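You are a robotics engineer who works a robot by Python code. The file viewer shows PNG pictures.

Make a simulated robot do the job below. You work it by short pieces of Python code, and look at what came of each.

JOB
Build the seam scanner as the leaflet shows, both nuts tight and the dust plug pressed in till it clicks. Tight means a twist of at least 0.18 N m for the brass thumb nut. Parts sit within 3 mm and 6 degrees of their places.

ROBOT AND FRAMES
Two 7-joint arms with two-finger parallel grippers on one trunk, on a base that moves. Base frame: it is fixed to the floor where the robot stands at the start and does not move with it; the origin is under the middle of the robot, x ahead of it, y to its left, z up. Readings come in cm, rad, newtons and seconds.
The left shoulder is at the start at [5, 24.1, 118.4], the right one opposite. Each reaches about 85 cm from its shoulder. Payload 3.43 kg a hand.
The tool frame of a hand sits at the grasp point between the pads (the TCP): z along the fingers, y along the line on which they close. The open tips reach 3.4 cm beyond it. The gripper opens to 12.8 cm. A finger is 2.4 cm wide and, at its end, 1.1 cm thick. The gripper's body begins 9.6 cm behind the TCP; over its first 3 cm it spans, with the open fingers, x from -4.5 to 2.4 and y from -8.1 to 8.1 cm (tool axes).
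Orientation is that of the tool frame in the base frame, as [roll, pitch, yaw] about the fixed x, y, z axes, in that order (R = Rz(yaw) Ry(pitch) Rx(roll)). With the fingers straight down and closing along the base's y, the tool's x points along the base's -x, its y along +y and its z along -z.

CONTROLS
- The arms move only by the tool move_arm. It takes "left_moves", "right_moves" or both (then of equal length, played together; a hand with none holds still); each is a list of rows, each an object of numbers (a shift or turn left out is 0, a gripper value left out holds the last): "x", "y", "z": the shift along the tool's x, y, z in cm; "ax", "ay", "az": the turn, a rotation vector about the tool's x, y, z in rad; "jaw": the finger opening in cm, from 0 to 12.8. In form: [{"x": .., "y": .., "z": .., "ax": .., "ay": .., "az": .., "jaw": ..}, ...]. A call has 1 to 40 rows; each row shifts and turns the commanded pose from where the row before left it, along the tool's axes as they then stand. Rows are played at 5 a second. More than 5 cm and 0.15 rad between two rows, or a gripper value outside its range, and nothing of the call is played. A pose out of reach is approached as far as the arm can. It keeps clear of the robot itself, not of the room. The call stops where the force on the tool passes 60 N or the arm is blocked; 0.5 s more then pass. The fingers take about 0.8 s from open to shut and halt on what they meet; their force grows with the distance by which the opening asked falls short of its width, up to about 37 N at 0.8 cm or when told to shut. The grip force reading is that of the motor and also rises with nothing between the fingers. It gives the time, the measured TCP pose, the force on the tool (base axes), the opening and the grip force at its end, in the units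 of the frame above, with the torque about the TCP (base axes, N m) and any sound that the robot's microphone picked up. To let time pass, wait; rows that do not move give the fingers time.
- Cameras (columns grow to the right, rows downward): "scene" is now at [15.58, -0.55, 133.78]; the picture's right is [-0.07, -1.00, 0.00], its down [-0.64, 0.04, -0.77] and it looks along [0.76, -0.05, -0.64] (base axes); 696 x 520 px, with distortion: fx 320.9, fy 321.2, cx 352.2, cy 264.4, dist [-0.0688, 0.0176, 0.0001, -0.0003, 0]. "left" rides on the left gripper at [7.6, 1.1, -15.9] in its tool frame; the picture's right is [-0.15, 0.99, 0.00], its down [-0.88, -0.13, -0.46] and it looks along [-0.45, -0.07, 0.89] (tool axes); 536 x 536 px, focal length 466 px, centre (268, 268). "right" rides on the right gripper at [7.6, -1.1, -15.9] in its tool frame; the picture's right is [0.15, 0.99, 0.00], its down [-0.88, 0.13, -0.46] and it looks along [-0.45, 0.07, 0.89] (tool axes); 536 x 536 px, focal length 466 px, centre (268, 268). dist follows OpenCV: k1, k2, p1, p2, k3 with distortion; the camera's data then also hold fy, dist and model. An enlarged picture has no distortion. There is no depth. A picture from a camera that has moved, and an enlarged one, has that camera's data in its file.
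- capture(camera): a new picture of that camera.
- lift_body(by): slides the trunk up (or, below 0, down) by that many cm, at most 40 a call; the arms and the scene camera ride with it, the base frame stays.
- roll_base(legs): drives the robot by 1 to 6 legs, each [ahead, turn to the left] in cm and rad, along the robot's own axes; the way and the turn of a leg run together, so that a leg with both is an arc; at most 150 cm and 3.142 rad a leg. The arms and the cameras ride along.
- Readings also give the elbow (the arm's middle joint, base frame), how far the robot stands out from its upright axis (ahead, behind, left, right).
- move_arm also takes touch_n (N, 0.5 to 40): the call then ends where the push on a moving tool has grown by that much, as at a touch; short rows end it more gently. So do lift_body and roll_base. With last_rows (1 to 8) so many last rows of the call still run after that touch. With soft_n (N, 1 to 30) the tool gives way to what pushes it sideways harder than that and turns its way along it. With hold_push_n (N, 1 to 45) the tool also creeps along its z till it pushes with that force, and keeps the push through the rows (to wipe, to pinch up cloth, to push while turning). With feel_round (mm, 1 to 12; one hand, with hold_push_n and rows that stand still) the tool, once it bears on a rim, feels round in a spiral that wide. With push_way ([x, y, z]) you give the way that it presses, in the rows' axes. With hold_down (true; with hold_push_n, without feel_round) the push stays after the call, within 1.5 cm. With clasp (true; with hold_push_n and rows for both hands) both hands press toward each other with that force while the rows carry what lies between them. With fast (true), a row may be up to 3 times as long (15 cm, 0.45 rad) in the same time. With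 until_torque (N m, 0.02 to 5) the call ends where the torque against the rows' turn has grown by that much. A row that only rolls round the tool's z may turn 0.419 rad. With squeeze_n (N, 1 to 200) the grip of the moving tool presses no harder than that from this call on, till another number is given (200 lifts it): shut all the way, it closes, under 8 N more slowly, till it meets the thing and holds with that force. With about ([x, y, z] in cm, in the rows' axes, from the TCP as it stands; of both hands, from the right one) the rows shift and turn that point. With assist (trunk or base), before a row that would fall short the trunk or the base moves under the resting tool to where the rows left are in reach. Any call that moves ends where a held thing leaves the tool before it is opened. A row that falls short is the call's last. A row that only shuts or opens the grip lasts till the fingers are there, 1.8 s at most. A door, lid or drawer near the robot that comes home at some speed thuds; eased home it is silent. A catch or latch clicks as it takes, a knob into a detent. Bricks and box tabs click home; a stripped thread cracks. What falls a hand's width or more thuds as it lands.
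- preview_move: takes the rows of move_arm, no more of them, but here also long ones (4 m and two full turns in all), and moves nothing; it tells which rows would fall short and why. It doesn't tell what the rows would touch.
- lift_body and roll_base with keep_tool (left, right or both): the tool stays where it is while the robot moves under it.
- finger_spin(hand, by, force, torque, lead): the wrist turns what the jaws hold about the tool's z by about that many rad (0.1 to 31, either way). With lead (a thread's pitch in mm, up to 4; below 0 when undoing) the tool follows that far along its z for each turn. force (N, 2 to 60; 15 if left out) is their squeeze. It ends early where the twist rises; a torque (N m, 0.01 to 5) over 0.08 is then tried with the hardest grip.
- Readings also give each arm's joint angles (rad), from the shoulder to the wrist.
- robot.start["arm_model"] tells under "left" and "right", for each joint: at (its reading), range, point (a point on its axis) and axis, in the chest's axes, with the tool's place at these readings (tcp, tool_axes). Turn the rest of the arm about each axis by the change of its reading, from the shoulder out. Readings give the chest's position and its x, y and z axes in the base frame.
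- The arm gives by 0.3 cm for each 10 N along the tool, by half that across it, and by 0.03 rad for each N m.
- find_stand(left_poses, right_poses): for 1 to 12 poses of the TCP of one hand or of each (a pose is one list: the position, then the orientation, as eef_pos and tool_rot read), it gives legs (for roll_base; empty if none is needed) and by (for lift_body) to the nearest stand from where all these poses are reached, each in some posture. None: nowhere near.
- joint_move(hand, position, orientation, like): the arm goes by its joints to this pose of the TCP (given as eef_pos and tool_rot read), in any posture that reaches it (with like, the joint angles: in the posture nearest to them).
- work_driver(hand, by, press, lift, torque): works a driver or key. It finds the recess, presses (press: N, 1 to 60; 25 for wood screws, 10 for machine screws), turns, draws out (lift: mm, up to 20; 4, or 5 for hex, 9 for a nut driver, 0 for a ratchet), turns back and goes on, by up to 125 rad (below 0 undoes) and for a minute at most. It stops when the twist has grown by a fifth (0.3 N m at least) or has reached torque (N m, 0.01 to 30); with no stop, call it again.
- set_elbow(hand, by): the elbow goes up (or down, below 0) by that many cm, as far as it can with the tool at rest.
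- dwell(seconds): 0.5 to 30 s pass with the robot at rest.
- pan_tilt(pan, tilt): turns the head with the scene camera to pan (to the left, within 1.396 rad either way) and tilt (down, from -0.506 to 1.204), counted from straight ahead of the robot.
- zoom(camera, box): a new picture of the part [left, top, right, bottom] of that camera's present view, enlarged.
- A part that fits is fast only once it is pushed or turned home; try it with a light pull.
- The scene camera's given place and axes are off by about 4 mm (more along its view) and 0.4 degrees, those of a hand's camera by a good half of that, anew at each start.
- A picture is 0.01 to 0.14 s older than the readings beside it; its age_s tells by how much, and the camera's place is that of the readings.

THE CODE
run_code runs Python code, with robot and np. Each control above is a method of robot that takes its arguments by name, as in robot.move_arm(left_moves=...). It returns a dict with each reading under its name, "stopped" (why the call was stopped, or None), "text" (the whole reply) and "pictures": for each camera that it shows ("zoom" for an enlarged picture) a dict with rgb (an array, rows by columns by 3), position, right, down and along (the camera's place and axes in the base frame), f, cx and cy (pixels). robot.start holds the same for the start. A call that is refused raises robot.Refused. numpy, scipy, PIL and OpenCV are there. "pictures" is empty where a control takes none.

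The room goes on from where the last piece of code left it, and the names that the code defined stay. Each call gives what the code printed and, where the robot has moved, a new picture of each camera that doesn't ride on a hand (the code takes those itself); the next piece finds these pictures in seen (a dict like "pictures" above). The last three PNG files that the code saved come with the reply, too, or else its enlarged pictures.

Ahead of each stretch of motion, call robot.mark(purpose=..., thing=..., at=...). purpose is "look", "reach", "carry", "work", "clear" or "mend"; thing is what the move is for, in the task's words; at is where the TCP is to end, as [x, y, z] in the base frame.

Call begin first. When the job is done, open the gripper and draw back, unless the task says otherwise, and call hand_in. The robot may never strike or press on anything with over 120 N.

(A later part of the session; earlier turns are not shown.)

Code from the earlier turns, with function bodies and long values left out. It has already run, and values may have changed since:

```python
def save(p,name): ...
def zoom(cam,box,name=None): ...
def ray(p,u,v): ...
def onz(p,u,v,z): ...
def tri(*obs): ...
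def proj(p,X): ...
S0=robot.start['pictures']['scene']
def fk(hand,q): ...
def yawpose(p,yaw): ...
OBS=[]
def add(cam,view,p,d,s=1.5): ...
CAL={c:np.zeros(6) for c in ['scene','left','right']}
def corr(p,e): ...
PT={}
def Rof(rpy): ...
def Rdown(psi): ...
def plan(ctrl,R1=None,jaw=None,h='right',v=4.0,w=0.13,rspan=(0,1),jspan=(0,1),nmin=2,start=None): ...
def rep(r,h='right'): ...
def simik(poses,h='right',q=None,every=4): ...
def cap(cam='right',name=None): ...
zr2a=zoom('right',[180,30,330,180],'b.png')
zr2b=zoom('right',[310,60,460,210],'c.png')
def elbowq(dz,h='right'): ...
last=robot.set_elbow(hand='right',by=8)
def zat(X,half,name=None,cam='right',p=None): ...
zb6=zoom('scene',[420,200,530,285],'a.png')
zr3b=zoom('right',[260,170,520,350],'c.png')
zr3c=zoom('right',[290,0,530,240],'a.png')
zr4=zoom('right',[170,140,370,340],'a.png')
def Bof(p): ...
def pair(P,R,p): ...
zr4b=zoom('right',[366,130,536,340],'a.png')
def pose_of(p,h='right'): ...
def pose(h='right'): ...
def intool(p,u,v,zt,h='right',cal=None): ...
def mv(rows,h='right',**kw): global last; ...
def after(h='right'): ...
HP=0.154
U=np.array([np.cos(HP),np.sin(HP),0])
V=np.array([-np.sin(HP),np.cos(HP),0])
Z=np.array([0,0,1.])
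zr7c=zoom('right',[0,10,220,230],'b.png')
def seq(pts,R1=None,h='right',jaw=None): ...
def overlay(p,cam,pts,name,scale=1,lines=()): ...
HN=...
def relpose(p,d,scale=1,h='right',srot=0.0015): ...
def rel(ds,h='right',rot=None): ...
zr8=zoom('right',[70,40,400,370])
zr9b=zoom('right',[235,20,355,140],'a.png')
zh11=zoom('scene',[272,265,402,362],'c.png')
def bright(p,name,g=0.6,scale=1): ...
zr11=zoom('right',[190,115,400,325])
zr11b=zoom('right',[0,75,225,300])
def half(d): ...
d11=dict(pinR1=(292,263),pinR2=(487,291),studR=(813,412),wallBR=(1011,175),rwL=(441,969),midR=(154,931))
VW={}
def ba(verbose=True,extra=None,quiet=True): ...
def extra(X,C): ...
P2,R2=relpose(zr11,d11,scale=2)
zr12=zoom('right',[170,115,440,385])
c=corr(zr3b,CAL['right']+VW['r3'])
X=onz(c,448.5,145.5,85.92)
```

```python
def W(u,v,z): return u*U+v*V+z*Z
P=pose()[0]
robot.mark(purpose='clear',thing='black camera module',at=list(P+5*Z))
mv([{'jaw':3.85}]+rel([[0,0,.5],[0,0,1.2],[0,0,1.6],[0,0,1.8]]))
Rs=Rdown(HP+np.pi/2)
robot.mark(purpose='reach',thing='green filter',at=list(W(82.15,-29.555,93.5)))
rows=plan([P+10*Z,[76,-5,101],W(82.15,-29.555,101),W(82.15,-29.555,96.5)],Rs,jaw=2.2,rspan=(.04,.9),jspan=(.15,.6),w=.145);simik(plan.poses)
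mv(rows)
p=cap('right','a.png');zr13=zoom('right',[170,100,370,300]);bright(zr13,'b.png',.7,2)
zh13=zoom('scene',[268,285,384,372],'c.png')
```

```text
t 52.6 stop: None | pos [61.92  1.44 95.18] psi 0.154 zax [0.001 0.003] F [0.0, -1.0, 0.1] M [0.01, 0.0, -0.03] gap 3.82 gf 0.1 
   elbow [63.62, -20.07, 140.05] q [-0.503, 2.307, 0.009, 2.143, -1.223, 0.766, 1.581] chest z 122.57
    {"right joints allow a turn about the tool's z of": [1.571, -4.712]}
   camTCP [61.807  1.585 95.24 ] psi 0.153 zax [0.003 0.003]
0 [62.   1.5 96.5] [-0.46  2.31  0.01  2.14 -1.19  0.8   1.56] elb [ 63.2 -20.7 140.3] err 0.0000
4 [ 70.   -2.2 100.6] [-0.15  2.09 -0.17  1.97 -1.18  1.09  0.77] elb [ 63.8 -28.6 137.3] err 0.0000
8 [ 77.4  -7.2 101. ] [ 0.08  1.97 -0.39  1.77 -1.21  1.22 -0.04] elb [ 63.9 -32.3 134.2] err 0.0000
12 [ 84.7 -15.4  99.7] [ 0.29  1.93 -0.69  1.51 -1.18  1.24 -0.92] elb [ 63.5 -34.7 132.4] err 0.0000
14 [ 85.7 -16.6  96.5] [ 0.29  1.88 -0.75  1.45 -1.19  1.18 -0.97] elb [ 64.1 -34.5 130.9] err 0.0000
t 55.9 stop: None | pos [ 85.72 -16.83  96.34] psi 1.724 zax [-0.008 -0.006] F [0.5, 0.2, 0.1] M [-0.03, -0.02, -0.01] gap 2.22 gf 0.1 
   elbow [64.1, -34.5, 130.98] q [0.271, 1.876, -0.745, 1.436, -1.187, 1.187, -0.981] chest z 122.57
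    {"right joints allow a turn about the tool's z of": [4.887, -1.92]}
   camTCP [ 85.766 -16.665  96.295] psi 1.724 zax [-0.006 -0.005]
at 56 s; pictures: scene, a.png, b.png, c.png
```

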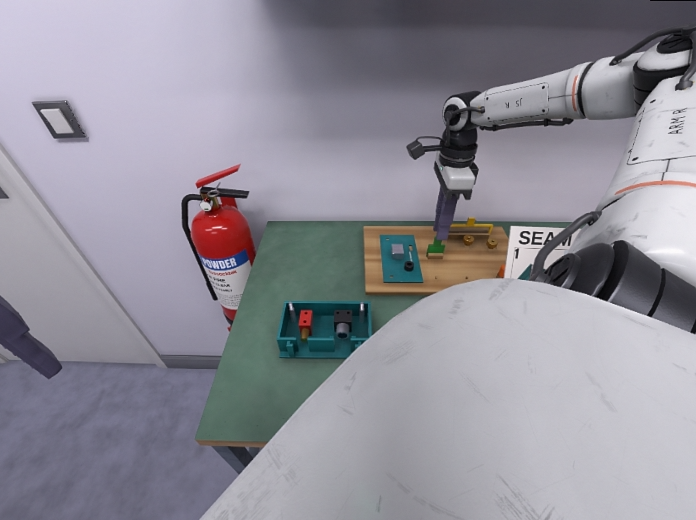

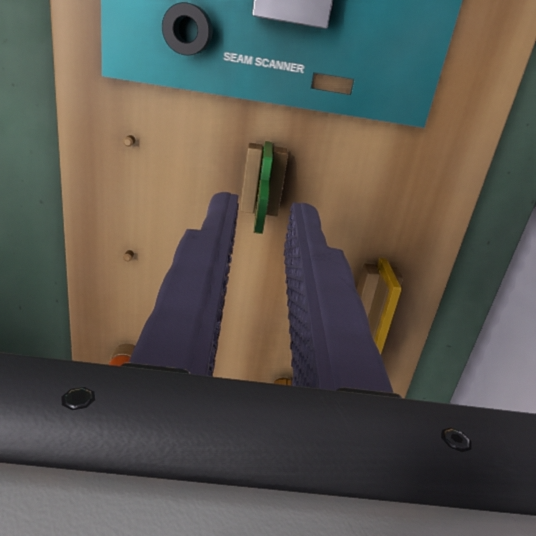

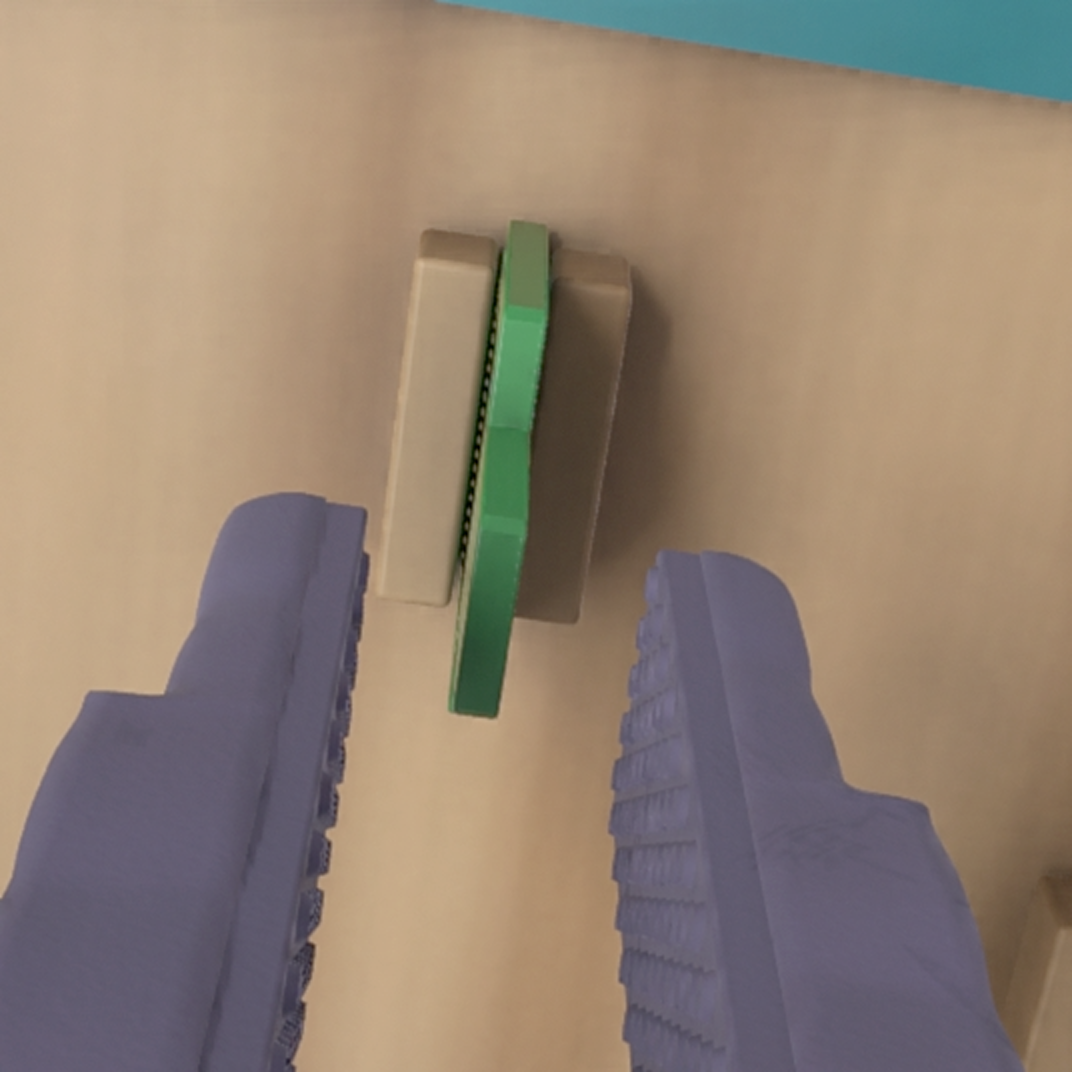

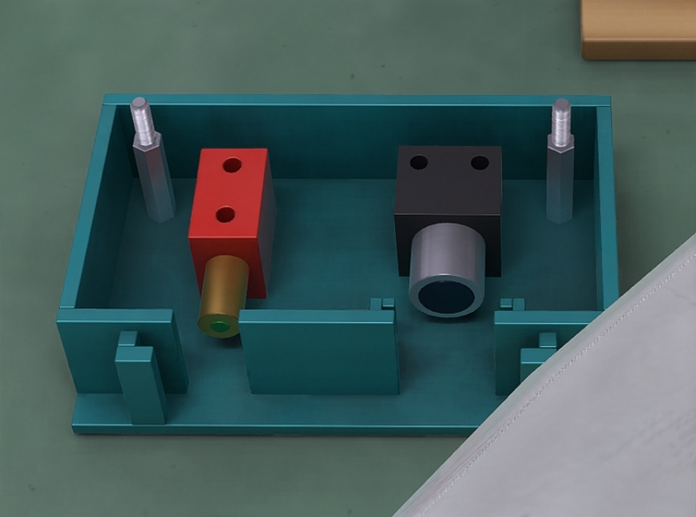

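```python
zr13b=zoom('right',[90,0,290,200]);zr13c=zoom('right',[240,0,480,240])
P,R=pose();zt=P[2]-92.17
a=intool(zr13,504/2,524/2,zt);b=intool(zr13,474/2,715/2,zt);print(a,b)
print('bottom',intool(zr13,530/2,221/2,P[2]-85.92))
C=P+R@((a+b)/2);print(C@U,C@V)
mv(plan([W(C@U,C@V,93.55)],Rs,v=0.9),touch_n=6)
if not last['stopped']: mv([{'jaw':0}])
zr14=zoom('right',[190,110,350,270]);bright(zr14,'a.png',.7,2)
zs14=zoom('scene',[395,215,485,283],'b.png')
```

```text
[ 1.023 -0.044  4.125] [-0.702 -0.058  4.125]
bottom [ 2.186  0.018 10.375]
82.11614192089226 -29.48024910341935
t 57.6 stop: None | pos [ 85.62 -16.66  93.6 ] psi 1.721 zax [0.    0.003] F [0.6, -0.5, 0.4] M [0.02, 0.05, 0.02] gap 2.22 gf 0.2 
   elbow [64.49, -34.05, 129.53] q [0.258, 1.841, -0.778, 1.442, -1.208, 1.119, -0.967] chest z 122.57
    {"right joints allow a turn about the tool's z of": [5.061, -1.92]}
   camTCP [ 85.701 -16.539  93.633] psi 1.723 zax [0.002 0.004]
t 58.4 stop: None | pos [ 85.62 -16.67  93.6 ] psi 1.721 zax [0.    0.003] F [0.5, -0.3, 0.4] M [-0.03, 0.0, 0.0] gap 0.26 gf 37.0 
   elbow [64.49, -34.05, 129.53] q [0.258, 1.841, -0.778, 1.442, -1.208, 1.119, -0.967] chest z 122.57
    {'left_mean force': [0.03, 0.05, 0.0], 'right_mean force': [0.16, 0.39, -0.09], "right joints allow a turn about the tool's z of": [5.061, -1.92]}
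   camTCP [ 85.703 -16.551  93.634] psi 1.723 zax [0.002 0.004]
at 58 s; pictures: scene, a.png, b.png
```

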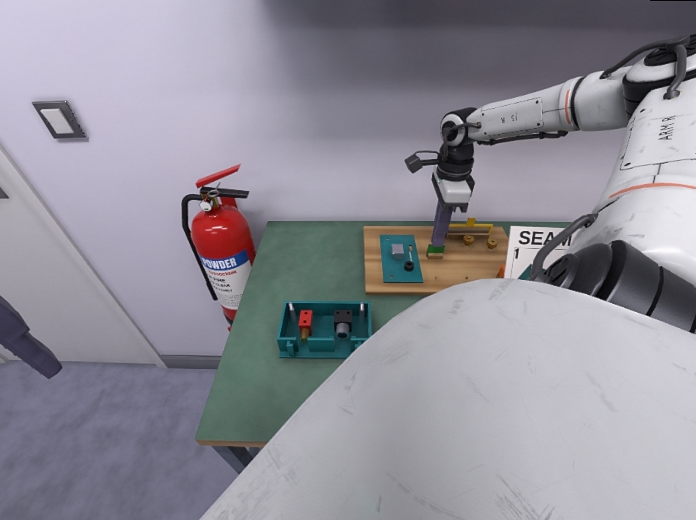

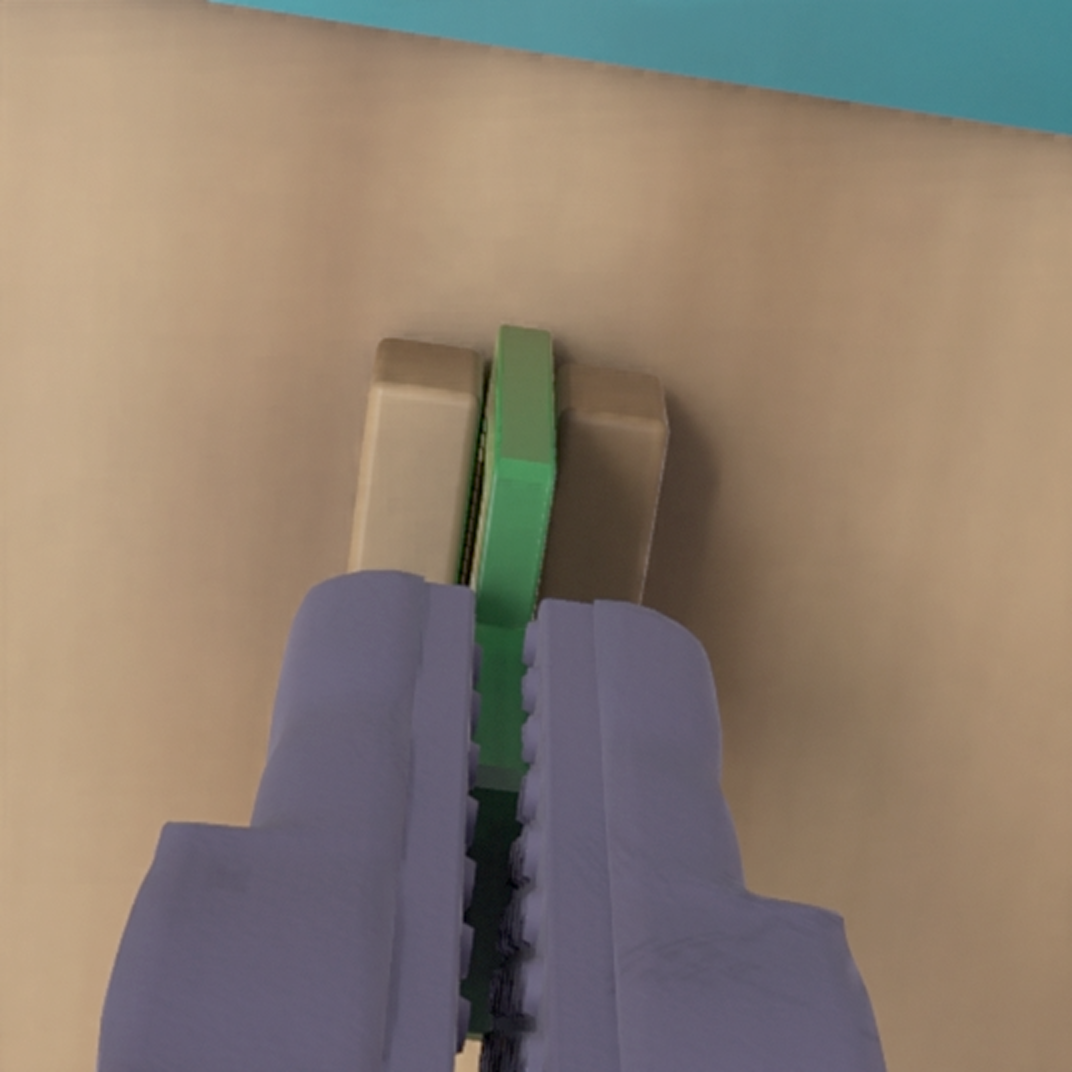

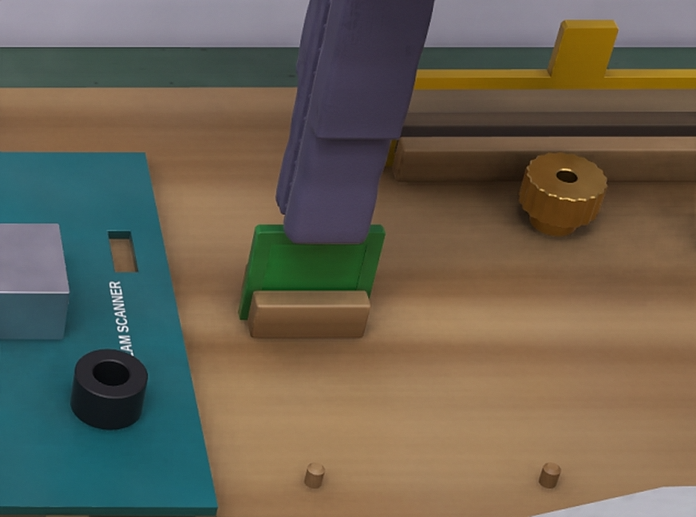

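```python
print('bottom corner',intool(zr14,526/2,327/2,7.63),'shoulder',intool(zr14,525/2,461/2,4.15))
robot.mark(purpose='carry',thing='green filter',at=list(W(57.49,-8.03,93.1)))
P=pose()[0]
rows=plan([P+3.5*Z,[P[0],P[1],102],[74,-6,102.5],W(57.49,-8.05,102.5),W(57.49,-8.05,98.5),W(57.49,-8.05,96.3)],Rs);simik(plan.poses)
mv(rows)
p=cap('right');overlay(p,'right',[PT[n] for n in HN+['gLf','gLb','gRf','gRb']],'a.png',2)
zr15=zoom('right',[160,70,380,290]);bright(zr15,'b.png',.7,2)
zs15=zoom('scene',[298,290,388,358],'c.png')
```

```text
bottom corner [1.9   0.031 7.63 ] shoulder [1.894 0.02  4.15 ]
0 [ 85.7 -16.6  94.9] [ 0.27  1.86 -0.77  1.45 -1.2   1.14 -0.96] elb [ 64.4 -34.3 130.3] err 0.0000
4 [ 79.8 -11.2 102.3] [ 0.27  2.   -0.58  1.71 -1.18  1.25 -0.72] elb [ 62.7 -34.5 134.5] err 0.0000
8 [ 67.3  -3.1 102.5] [ 0.04  2.   -0.19  2.08 -1.26  1.24 -0.21] elb [ 63.8 -31.6 135.1] err 0.0001
12 [58.   0.9 97.5] [-0.45  2.13  0.18  2.27 -1.36  1.01  0.2 ] elb [ 65.1 -23.8 136.8] err 0.0000
13 [58.   0.9 96.3] [-0.5   2.13  0.18  2.26 -1.4   0.98  0.22] elb [ 65.3 -23.1 136.4] err 0.0000
t 61.7 stop: None | pos [57.97  0.87 96.24] psi 1.722 zax [-0.    -0.003] F [-0.1, -0.9, -0.3] M [-0.01, 0.0, -0.01] gap 0.26 gf 37.0 
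   elbow [64.99, -22.58, 136.7] q [-0.496, 2.15, 0.168, 2.267, -1.389, 0.96, 0.222] chest z 122.68
    {"right joints allow a turn about the tool's z of": [2.967, -3.142]}
   camTCP [57.874  0.852 96.406] psi 1.723 zax [ 0.001 -0.003]
at 62 s; pictures: scene, a.png, b.png, c.png
```

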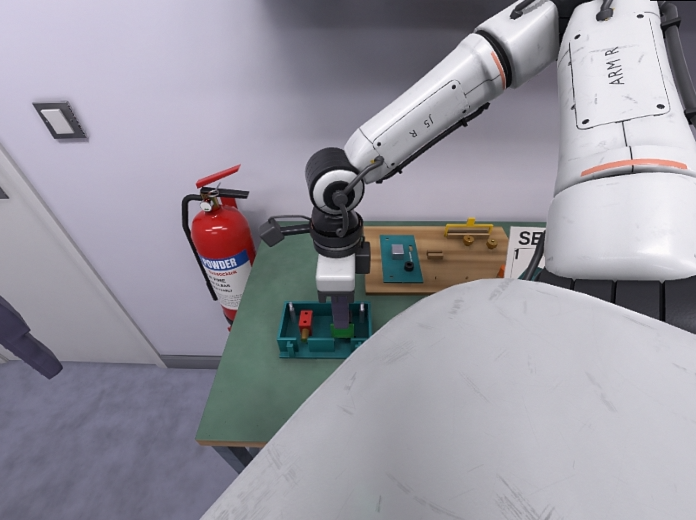

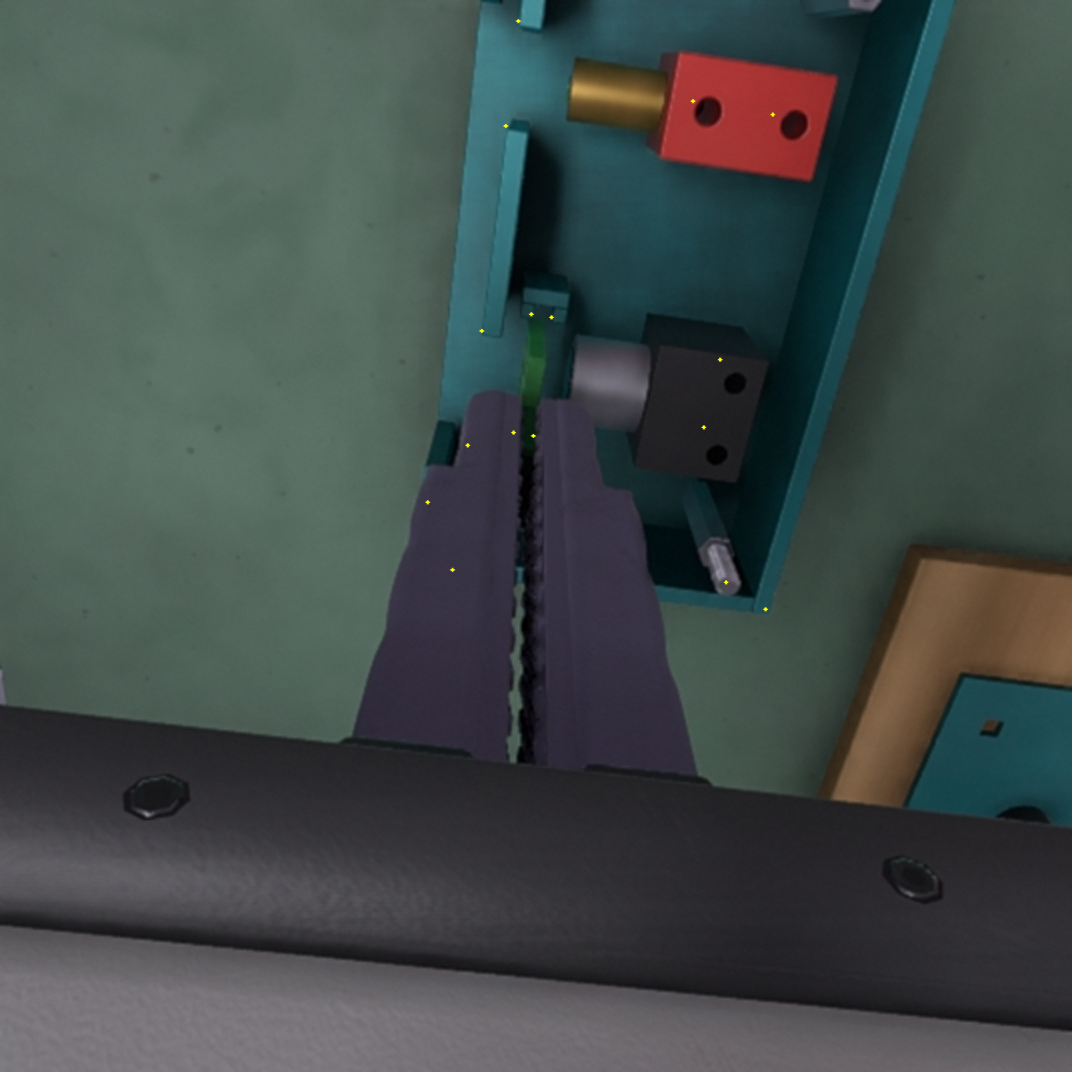

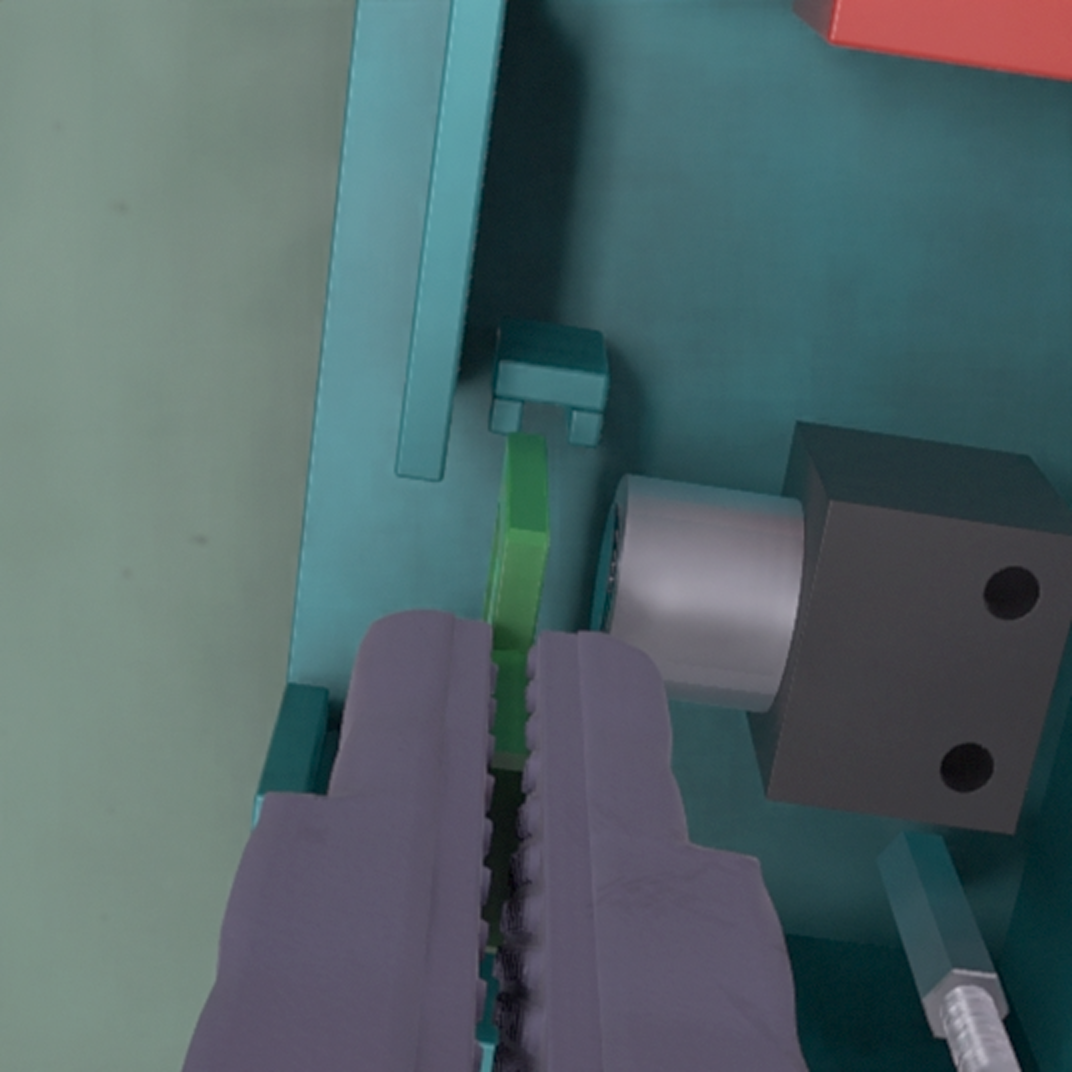

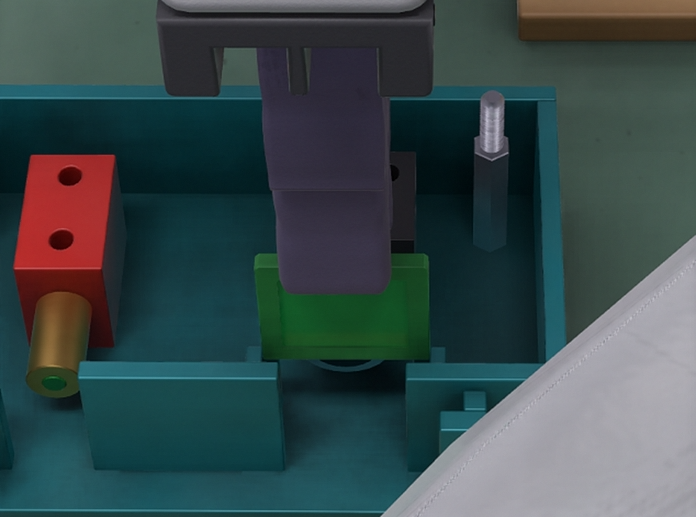

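```python
def uvz(X): return np.array([X@U,X@V,X[2]])
def onu(p,u,v,u0):
    o,d=ray(p,u+.5,v+.5);return o+d*(u0-o@U)/(d@U)
P,R=pose();c=corr(zr15,CAL['right'])
sl=(onz(c,518.5/2,434.5/2,87.69)+onz(c,568.5/2,443.5/2,87.69))/2;side=onz(c,546.5/2,405.5/2,87.69)
fb=P+R@intool(zr15,527/2-.25,436/2-.25,7.63)
print('slot',uvz(sl),'side',uvz(side),'filter',uvz(fb),intool(zr15,527/2-.25,436/2-.25,7.63))
c=corr(zs15,CAL['scene'])
print('filter',uvz(onu(c,262,360,57.15)),uvz(onu(c,431,360,57.15)),'shoulder',uvz(onu(c,254,267,57.15)),uvz(onu(c,429,268,57.15)))
print('guides',uvz(onu(c,247,346,58.07)),uvz(onu(c,445,348,58.07)),'walls',uvz(onu(c,278,378,56.04)),uvz(onu(c,407,379,56.04)))
```

```text
slot [57.558 -6.468 87.69 ] side [57.537 -6.107 87.69 ] filter [57.344 -6.195 88.77 ] [1.866 0.017 7.63 ]
filter [57.15  -6.028 88.55 ] [ 57.15  -10.084  88.564] shoulder [57.15  -6.03  92.273] [ 57.15  -10.047  92.245]
guides [58.07  -5.572 87.782] [ 58.07  -10.423  87.713] walls [56.04  -6.507 89.464] [56.04  -9.527 89.433]
at 62 s; pictures: none, as the robot has not moved
```

```python
mv(rel([.2*U+.03*V-.3*Z,-.45*Z]))
zr16=zoom('right',[218,105,318,205]);bright(zr16,'b.png',.7,1)
zs16=zoom('scene',[298,290,388,358],'c.png')
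```

```text
t 62.5 stop: None | pos [58.    0.84 95.65] psi 1.722 zax [-0.    -0.001] F [0.3, 0.4, -0.1] M [0.01, 0.0, 0.03] gap 0.26 gf 37.0 
   elbow [65.31, -22.53, 136.62] q [-0.524, 2.15, 0.166, 2.258, -1.41, 0.941, 0.227] chest z 122.68
    {"right joints allow a turn about the tool's z of": [2.967, -3.142]}
   camTCP [58.016  0.896 95.576] psi 1.723 zax [-0.001 -0.001]
at 63 s; pictures: scene, b.png, c.png
```

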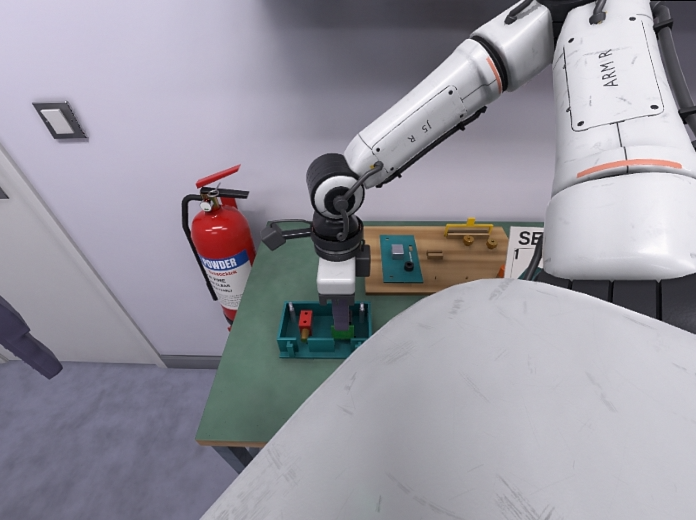

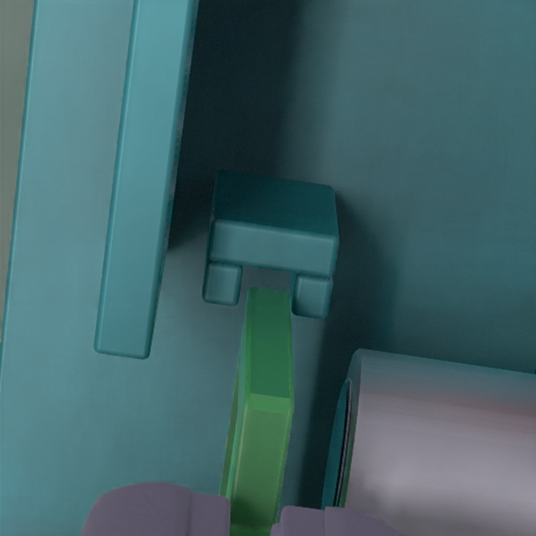

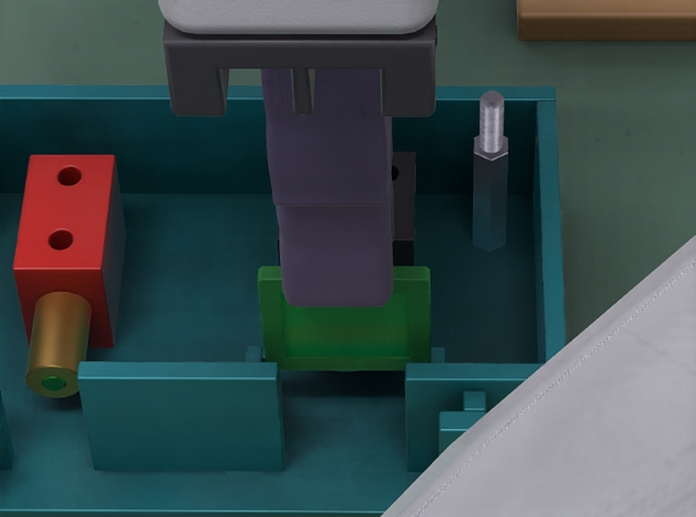

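```python
c=corr(zs16,CAL['scene']);a=uvz(onu(c,258,279,57.3));b=uvz(onu(c,431,280,57.3));print(a,b,(a+b)/2)
dv=float(np.clip(-8.01-(a[1]+b[1])/2,-.06,.06))
mv(rel([dv*V-.1*Z,-.15*Z,-.2*Z,-.25*Z,-.35*Z,-.4*Z,-.4*Z,-.3*Z,-.2*Z,-.2*Z,-.15*Z,-.1*Z,-.1*Z]),touch_n=5)
zr16=zoom('right',[218,105,318,205]);bright(zr16,'b.png',.7,1)
zs16=zoom('scene',[298,290,388,358],'c.png')
```

```text
[57.3   -6.079 91.608] [ 57.3   -10.09   91.579] [57.3   -8.084 91.593]
t 65.3 stop: stopped in row 11 (right hand): the force on the tool changed by as much as was asked; the commanded pose now lies on the row's line, as far along as the tool got | pos [58.3   0.9  93.19] psi 1.722 zax [-0.    -0.001] F [-0.3, -0.4, 0.0] M [0.01, 0.02, -0.04] gap 0.26 gf 36.9 
   elbow [65.88, -20.77, 135.78] q [-0.623, 2.166, 0.176, 2.241, -1.475, 0.876, 0.265] chest z 122.67
    {"right joints allow a turn about the tool's z of": [2.793, -3.142], 'stopped in row 11 (right hand)': "the force on the tool changed by as much as was asked; the commanded pose now lies on the row's line, as far along as the tool got"}
   camTCP [57.957  1.015 93.206] psi 1.722 zax [-0.    -0.001]
at 65 s; pictures: scene, b.png, c.png
```

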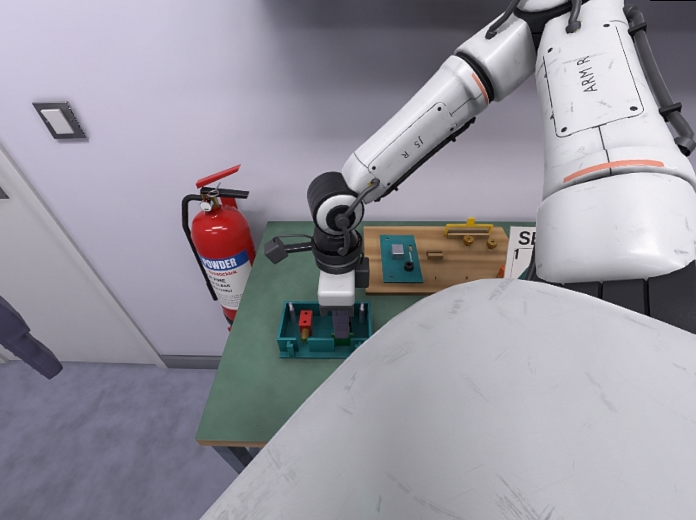

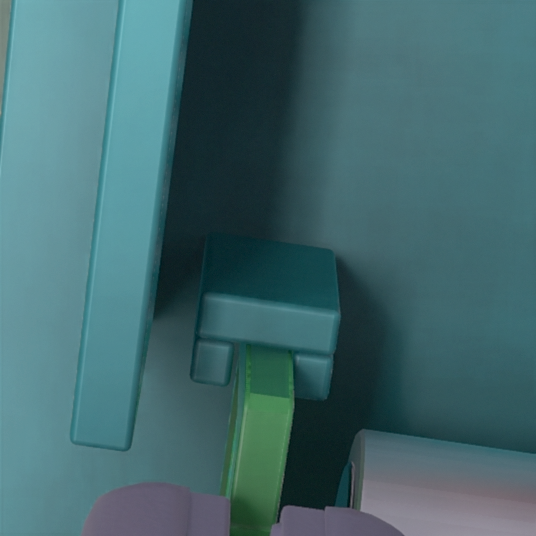

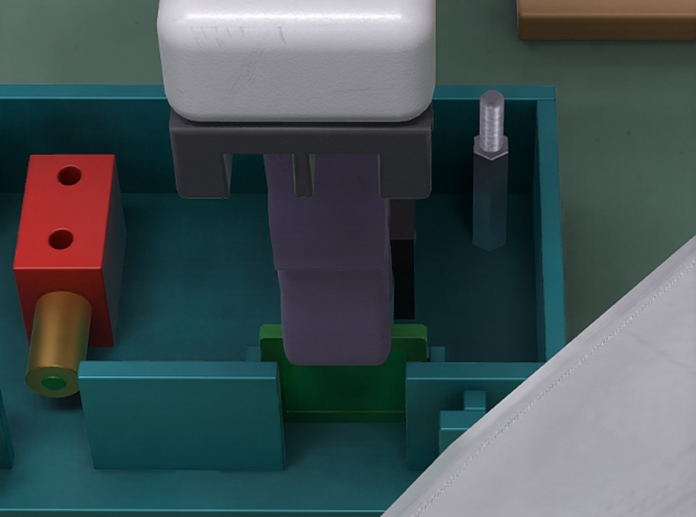

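```python
S5=cap('scene');c=corr(S5,CAL['scene'])
print('bench back',uvz(onz(c,268,221,85)),uvz(onz(c,560,221,85)))
zw=zoom('scene',[130,320,250,410],'a.png')
c0=corr(S0,CAL['scene']);print('skirting bottom',uvz(onz(c0,135,404,0)),uvz(onz(c0,205,391,0)))
c3=corr(zr4b,CAL['right']);print('bench back by hand',uvz(onz(c3,536,443,85)),uvz(onz(c3,425,535,85)))
for dz in [0,3,5]:
    q=elbowq(dz);print(dz,q)
    rows=plan([pose()[0]+8*Z,[76,-5,101],W(90.15,-39.55,101),W(90.15,-39.55,93.3)],Rs);simik(plan.poses,q=q,every=3)
```

```text
bench back [98.447 14.496 85.   ] [ 98.733 -69.645  85.   ]
skirting bottom [98.926 77.379  0.   ] [99.209 47.108  0.   ]
bench back by hand [ 98.503 -40.635  85.   ] [ 98.533 -43.964  85.   ]
0 [-0.623  2.166  0.176  2.241 -1.475  0.876  0.265]
0 [58.   1.  94.5] [-0.57  2.16  0.17  2.26 -1.44  0.91  0.25] elb [ 65.6 -21.6 136.4] err 0.0000
3 [ 64.7  -1.2 101. ] [-0.15  2.01 -0.04  2.13 -1.29  1.19 -0.09] elb [ 64.6 -29.3 135.3] err 0.0000
6 [ 75.3  -6.2 101. ] [ 0.13  1.93 -0.37  1.84 -1.27  1.26 -0.48] elb [ 64.1 -32.8 133.2] err 0.0001
9 [ 84.3 -13.8 101. ] [ 0.25  1.93 -0.61  1.51 -1.19  1.28 -0.88] elb [ 63.7 -34.1 132.6] err 0.0001
12 [ 92.3 -22.2  99.4] [ 0.25  1.8  -0.64  1.06 -1.19  1.36 -1.26] elb [ 65.1 -33.7 128.7] err 0.0000
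15 [ 95.1 -25.3  93.3] [ 0.21  1.56 -0.47  0.78 -1.39  1.39 -1.42] elb [ 66.4 -32.3 122. ] err 0.0000
3 [-0.594  2.305  0.08   2.241 -1.391  0.733  0.237]
0 [58.   1.  94.5] [-0.54  2.3   0.08  2.26 -1.35  0.77  0.22] elb [ 63.8 -19.3 139.5] err 0.0000
3 [ 64.7  -1.2 101. ] [-0.17  2.16 -0.11  2.13 -1.18  1.04 -0.15] elb [ 63.  -27.4 139.2] err 0.0000
6 [ 75.3  -6.2 101. ] [ 0.02  2.05 -0.37  1.84 -1.16  1.14 -0.53] elb [ 63.4 -31.2 136.4] err 0.0000
9 [ 84.3 -13.8 101. ] [ 0.15  1.99 -0.59  1.51 -1.1   1.21 -0.91] elb [ 63.5 -33.1 134.4] err 0.0001
12 [ 92.3 -22.2  99.4] [ 0.14  1.83 -0.61  1.06 -1.1   1.31 -1.28] elb [ 65.1 -33.1 129.8] err 0.0000
15 [ 95.1 -25.3  93.3] [ 0.05  1.56 -0.3   0.78 -1.4   1.39 -1.42] elb [ 66.3 -32.3 121.9] err 0.0001
5 [-0.587  2.415  0.018  2.241 -1.31   0.623  0.198]
0 [58.   1.  94.5] [-0.54  2.41  0.02  2.26 -1.27  0.66  0.18] elb [ 62.3 -17.4 141.5] err 0.0000
3 [ 64.7  -1.2 101. ] [-0.19  2.26 -0.15  2.13 -1.1   0.95 -0.19] elb [ 61.9 -26.  141.3] err 0.0000
6 [ 75.3  -6.2 101. ] [-0.04  2.12 -0.38  1.84 -1.09  1.07 -0.57] elb [ 62.9 -30.  138.1] err 0.0000
9 [ 84.3 -13.8 101. ] [ 0.09  2.03 -0.58  1.51 -1.05  1.17 -0.94] elb [ 63.3 -32.4 135.4] err 0.0000
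12 [ 92.3 -22.2  99.4] [ 0.08  1.86 -0.6   1.06 -1.05  1.29 -1.3 ] elb [ 65.1 -32.7 130.5] err 0.0000
15 [ 95.1 -25.3  93.3] [-0.08  1.56 -0.15  0.78 -1.41  1.4  -1.42] elb [ 66.3 -32.3 121.8] err 0.0001
at 65 s; pictures: a.png
```

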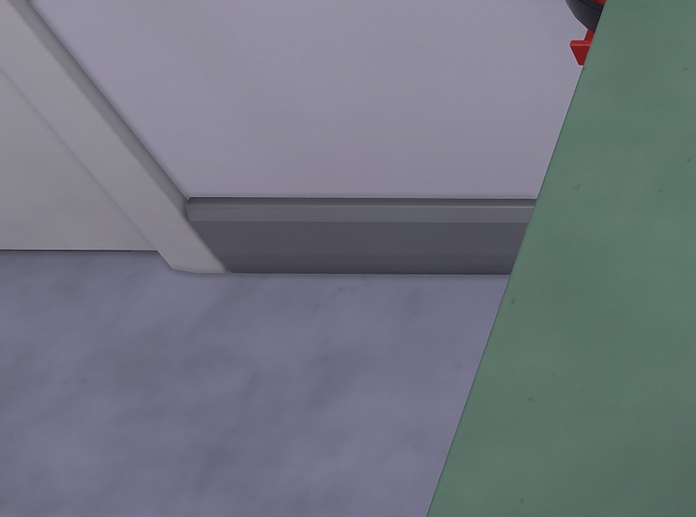

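```python
print('skirting',uvz(onz(corr(zw,CAL['scene']),400,273,0)))
P=pose()[0]
robot.mark(purpose='clear',thing='green filter',at=list(P+3.2*Z))
mv([{'jaw':1.7}]+rel([[0,0,.6],[0,0,1.2],[0,0,1.4]]))
robot.mark(purpose='reach',thing='yellow window',at=list(W(90.15,-39.55,93.4)))
rows=plan([P+7*Z,[76,-5,101],W(90.15,-39.55,100.5),W(90.15,-39.55,96.2)],Rs,jaw=2.0)
mv(rows)
p=cap('right','a.png');zr17=zoom('right',[130,50,410,330]);bright(zr17,'b.png',.7,2)
zh17=zoom('scene',[268,285,384,372],'c.png')
```

```text
skirting [98.601 64.548  0.   ]
t 66.9 stop: None | pos [58.13  0.84 96.55] psi 1.724 zax [-0.001  0.002] F [0.8, 0.1, 0.1] M [-0.04, 0.01, -0.01] gap 1.7 gf 0.0 
   elbow [65.07, -22.76, 136.63] q [-0.489, 2.145, 0.166, 2.262, -1.384, 0.967, 0.209] chest z 122.68
    {"right joints allow a turn about the tool's z of": [2.967, -3.142]}
   camTCP [58.055  1.026 96.54 ] psi 1.722 zax [0.    0.001]
t 70.3 stop: None | pos [ 95.3  -25.22  96.14] psi 1.723 zax [ 0.001 -0.001] F [-0.1, -0.2, -0.3] M [-0.02, -0.01, -0.01] gap 1.98 gf 0.0 
   elbow [65.97, -32.37, 123.22] q [0.098, 1.6, -0.309, 0.789, -1.401, 1.442, -1.412] chest z 122.73
    {"right joints allow a turn about the tool's z of": [4.363, -1.571]}
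   camTCP [ 95.236 -25.2    96.094] psi 1.723 zax [ 0.003 -0.001]
at 70 s; pictures: scene, a.png, b.png, c.png
```

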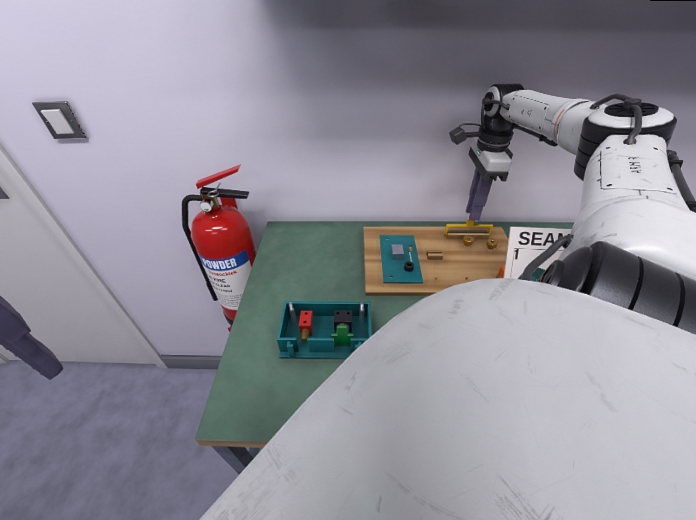

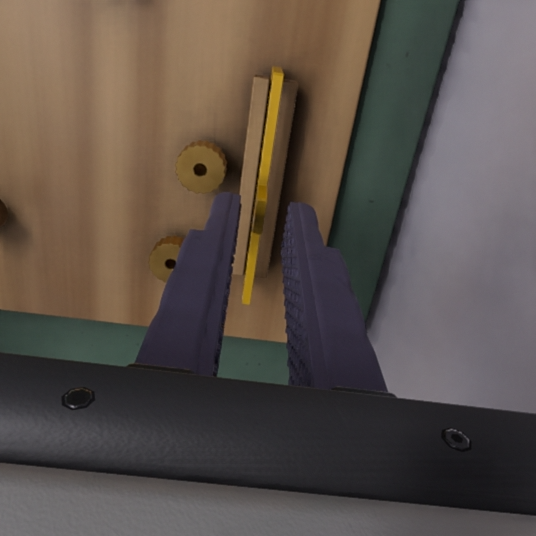

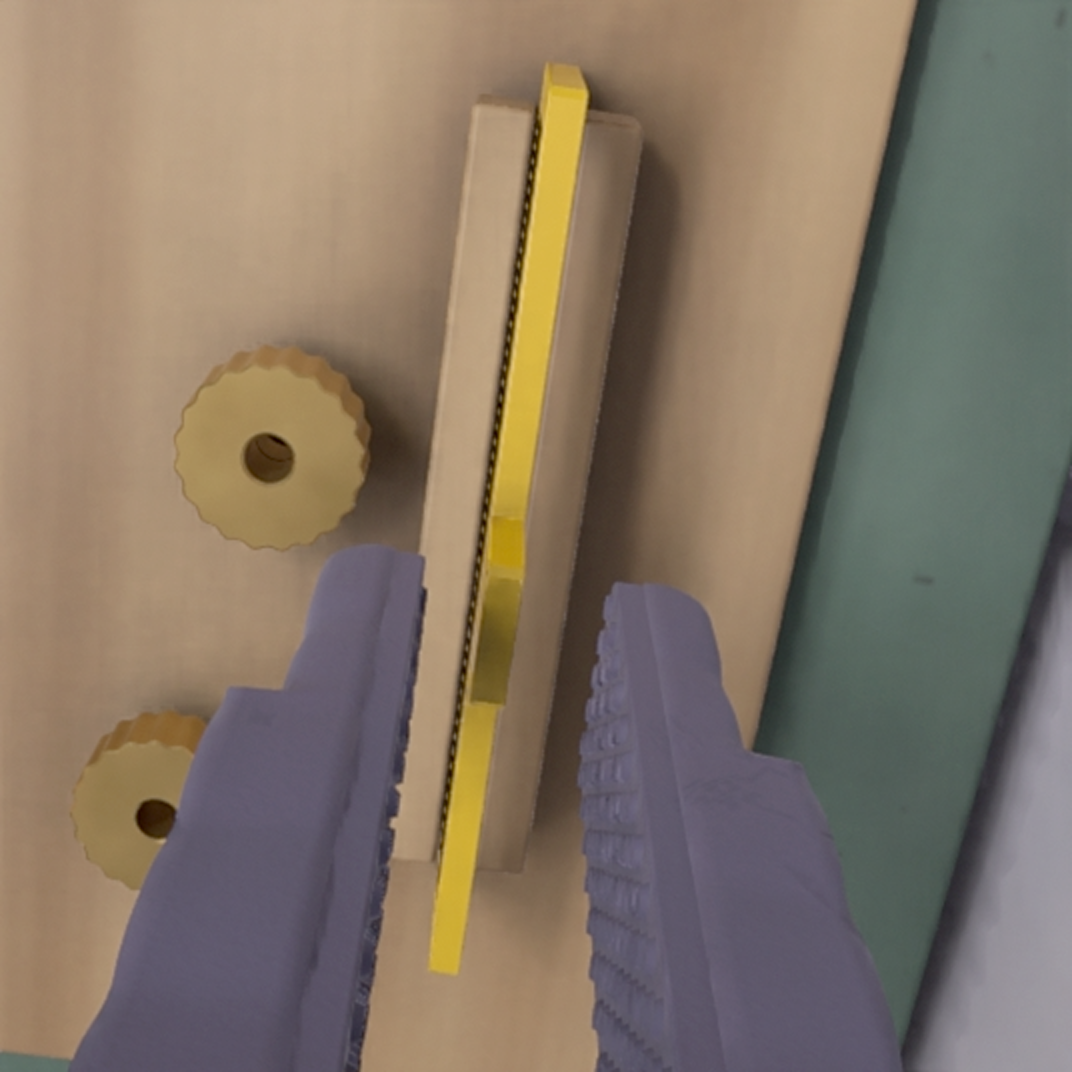

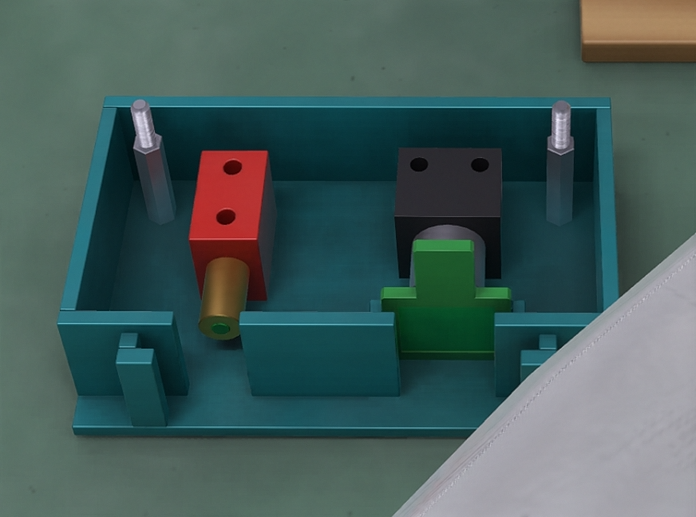

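```python
add('right','r17',zr17,half(dict(nut1=(269,458),nut2=(158,819))),s=1)
P,R=pose()
a=intool(zr17,568/2,87/2,P[2]-89.65);b=intool(zr17,444/2,973/2,P[2]-89.65);print(a,b,np.linalg.norm(a-b))
print('tab',intool(zr17,504/2,570/2,P[2]-91.7),intool(zr17,486/2,703/2,P[2]-91.7),'bottom',intool(zr17,563/2,65/2,P[2]-85.95))
C=P+R@((a+b)/2);print(uvz(C))
last=robot.set_elbow(hand='right',by=4.5);rep(last)
mv(plan([W(C@U,C@V,93.62)],Rs,v=0.9),touch_n=6)
if not last['stopped']: mv([{'jaw':0}])
zr18=zoom('right',[120,50,420,350]);bright(zr18,'a.png',.7,2)
zs18=zoom('scene',[425,195,515,263],'b.png')
```

```text
[ 5.992 -0.131  6.444] [-5.991 -0.071  6.444] 11.982912723572644
tab [ 0.863 -0.129  4.394] [-0.84  -0.112  4.394] bottom [ 5.977 -0.118 10.144]
[ 90.164 -39.519  89.65 ]
t 71.6 stop: None | pos [ 95.31 -25.34  96.15] psi 1.726 zax [ 0.003 -0.006] F [0.2, -0.1, 0.6] M [-0.01, -0.02, 0.01] gap 1.98 gf 0.1 
   elbow [66.36, -30.34, 127.17] q [-0.349, 1.768, -0.284, 0.791, -0.974, 1.278, -1.477] chest z 122.71
t 73.2 stop: None | pos [ 95.1  -25.37  93.6 ] psi 1.730 zax [-0.002 -0.   ] F [0.6, 0.0, -0.7] M [0.03, 0.01, 0.0] gap 1.98 gf 0.1 
   elbow [67.0, -30.44, 125.42] q [-0.513, 1.724, -0.127, 0.761, -0.984, 1.255, -1.496] chest z 122.71
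    {"right joints allow a turn about the tool's z of": [4.887, -1.571]}
   camTCP [ 95.16  -25.369  93.794] psi 1.731 zax [-0.003  0.001]
t 74.0 stop: None | pos [ 95.1  -25.37  93.61] psi 1.730 zax [-0.002 -0.   ] F [-0.2, -0.8, -0.7] M [0.0, 0.0, 0.0] gap 0.33 gf 37.2 
   elbow [67.0, -30.44, 125.42] q [-0.513, 1.724, -0.127, 0.759, -0.984, 1.255, -1.497] chest z 122.71
    {'left_mean force': [-0.29, -0.28, 0.26], 'right_mean force': [-0.18, -0.02, 0.07], "right joints allow a turn about the tool's z of": [4.887, -1.571]}
   camTCP [ 95.167 -25.366  93.802] psi 1.730 zax [-0.003  0.002]
at 74 s; pictures: scene, a.png, b.png
```

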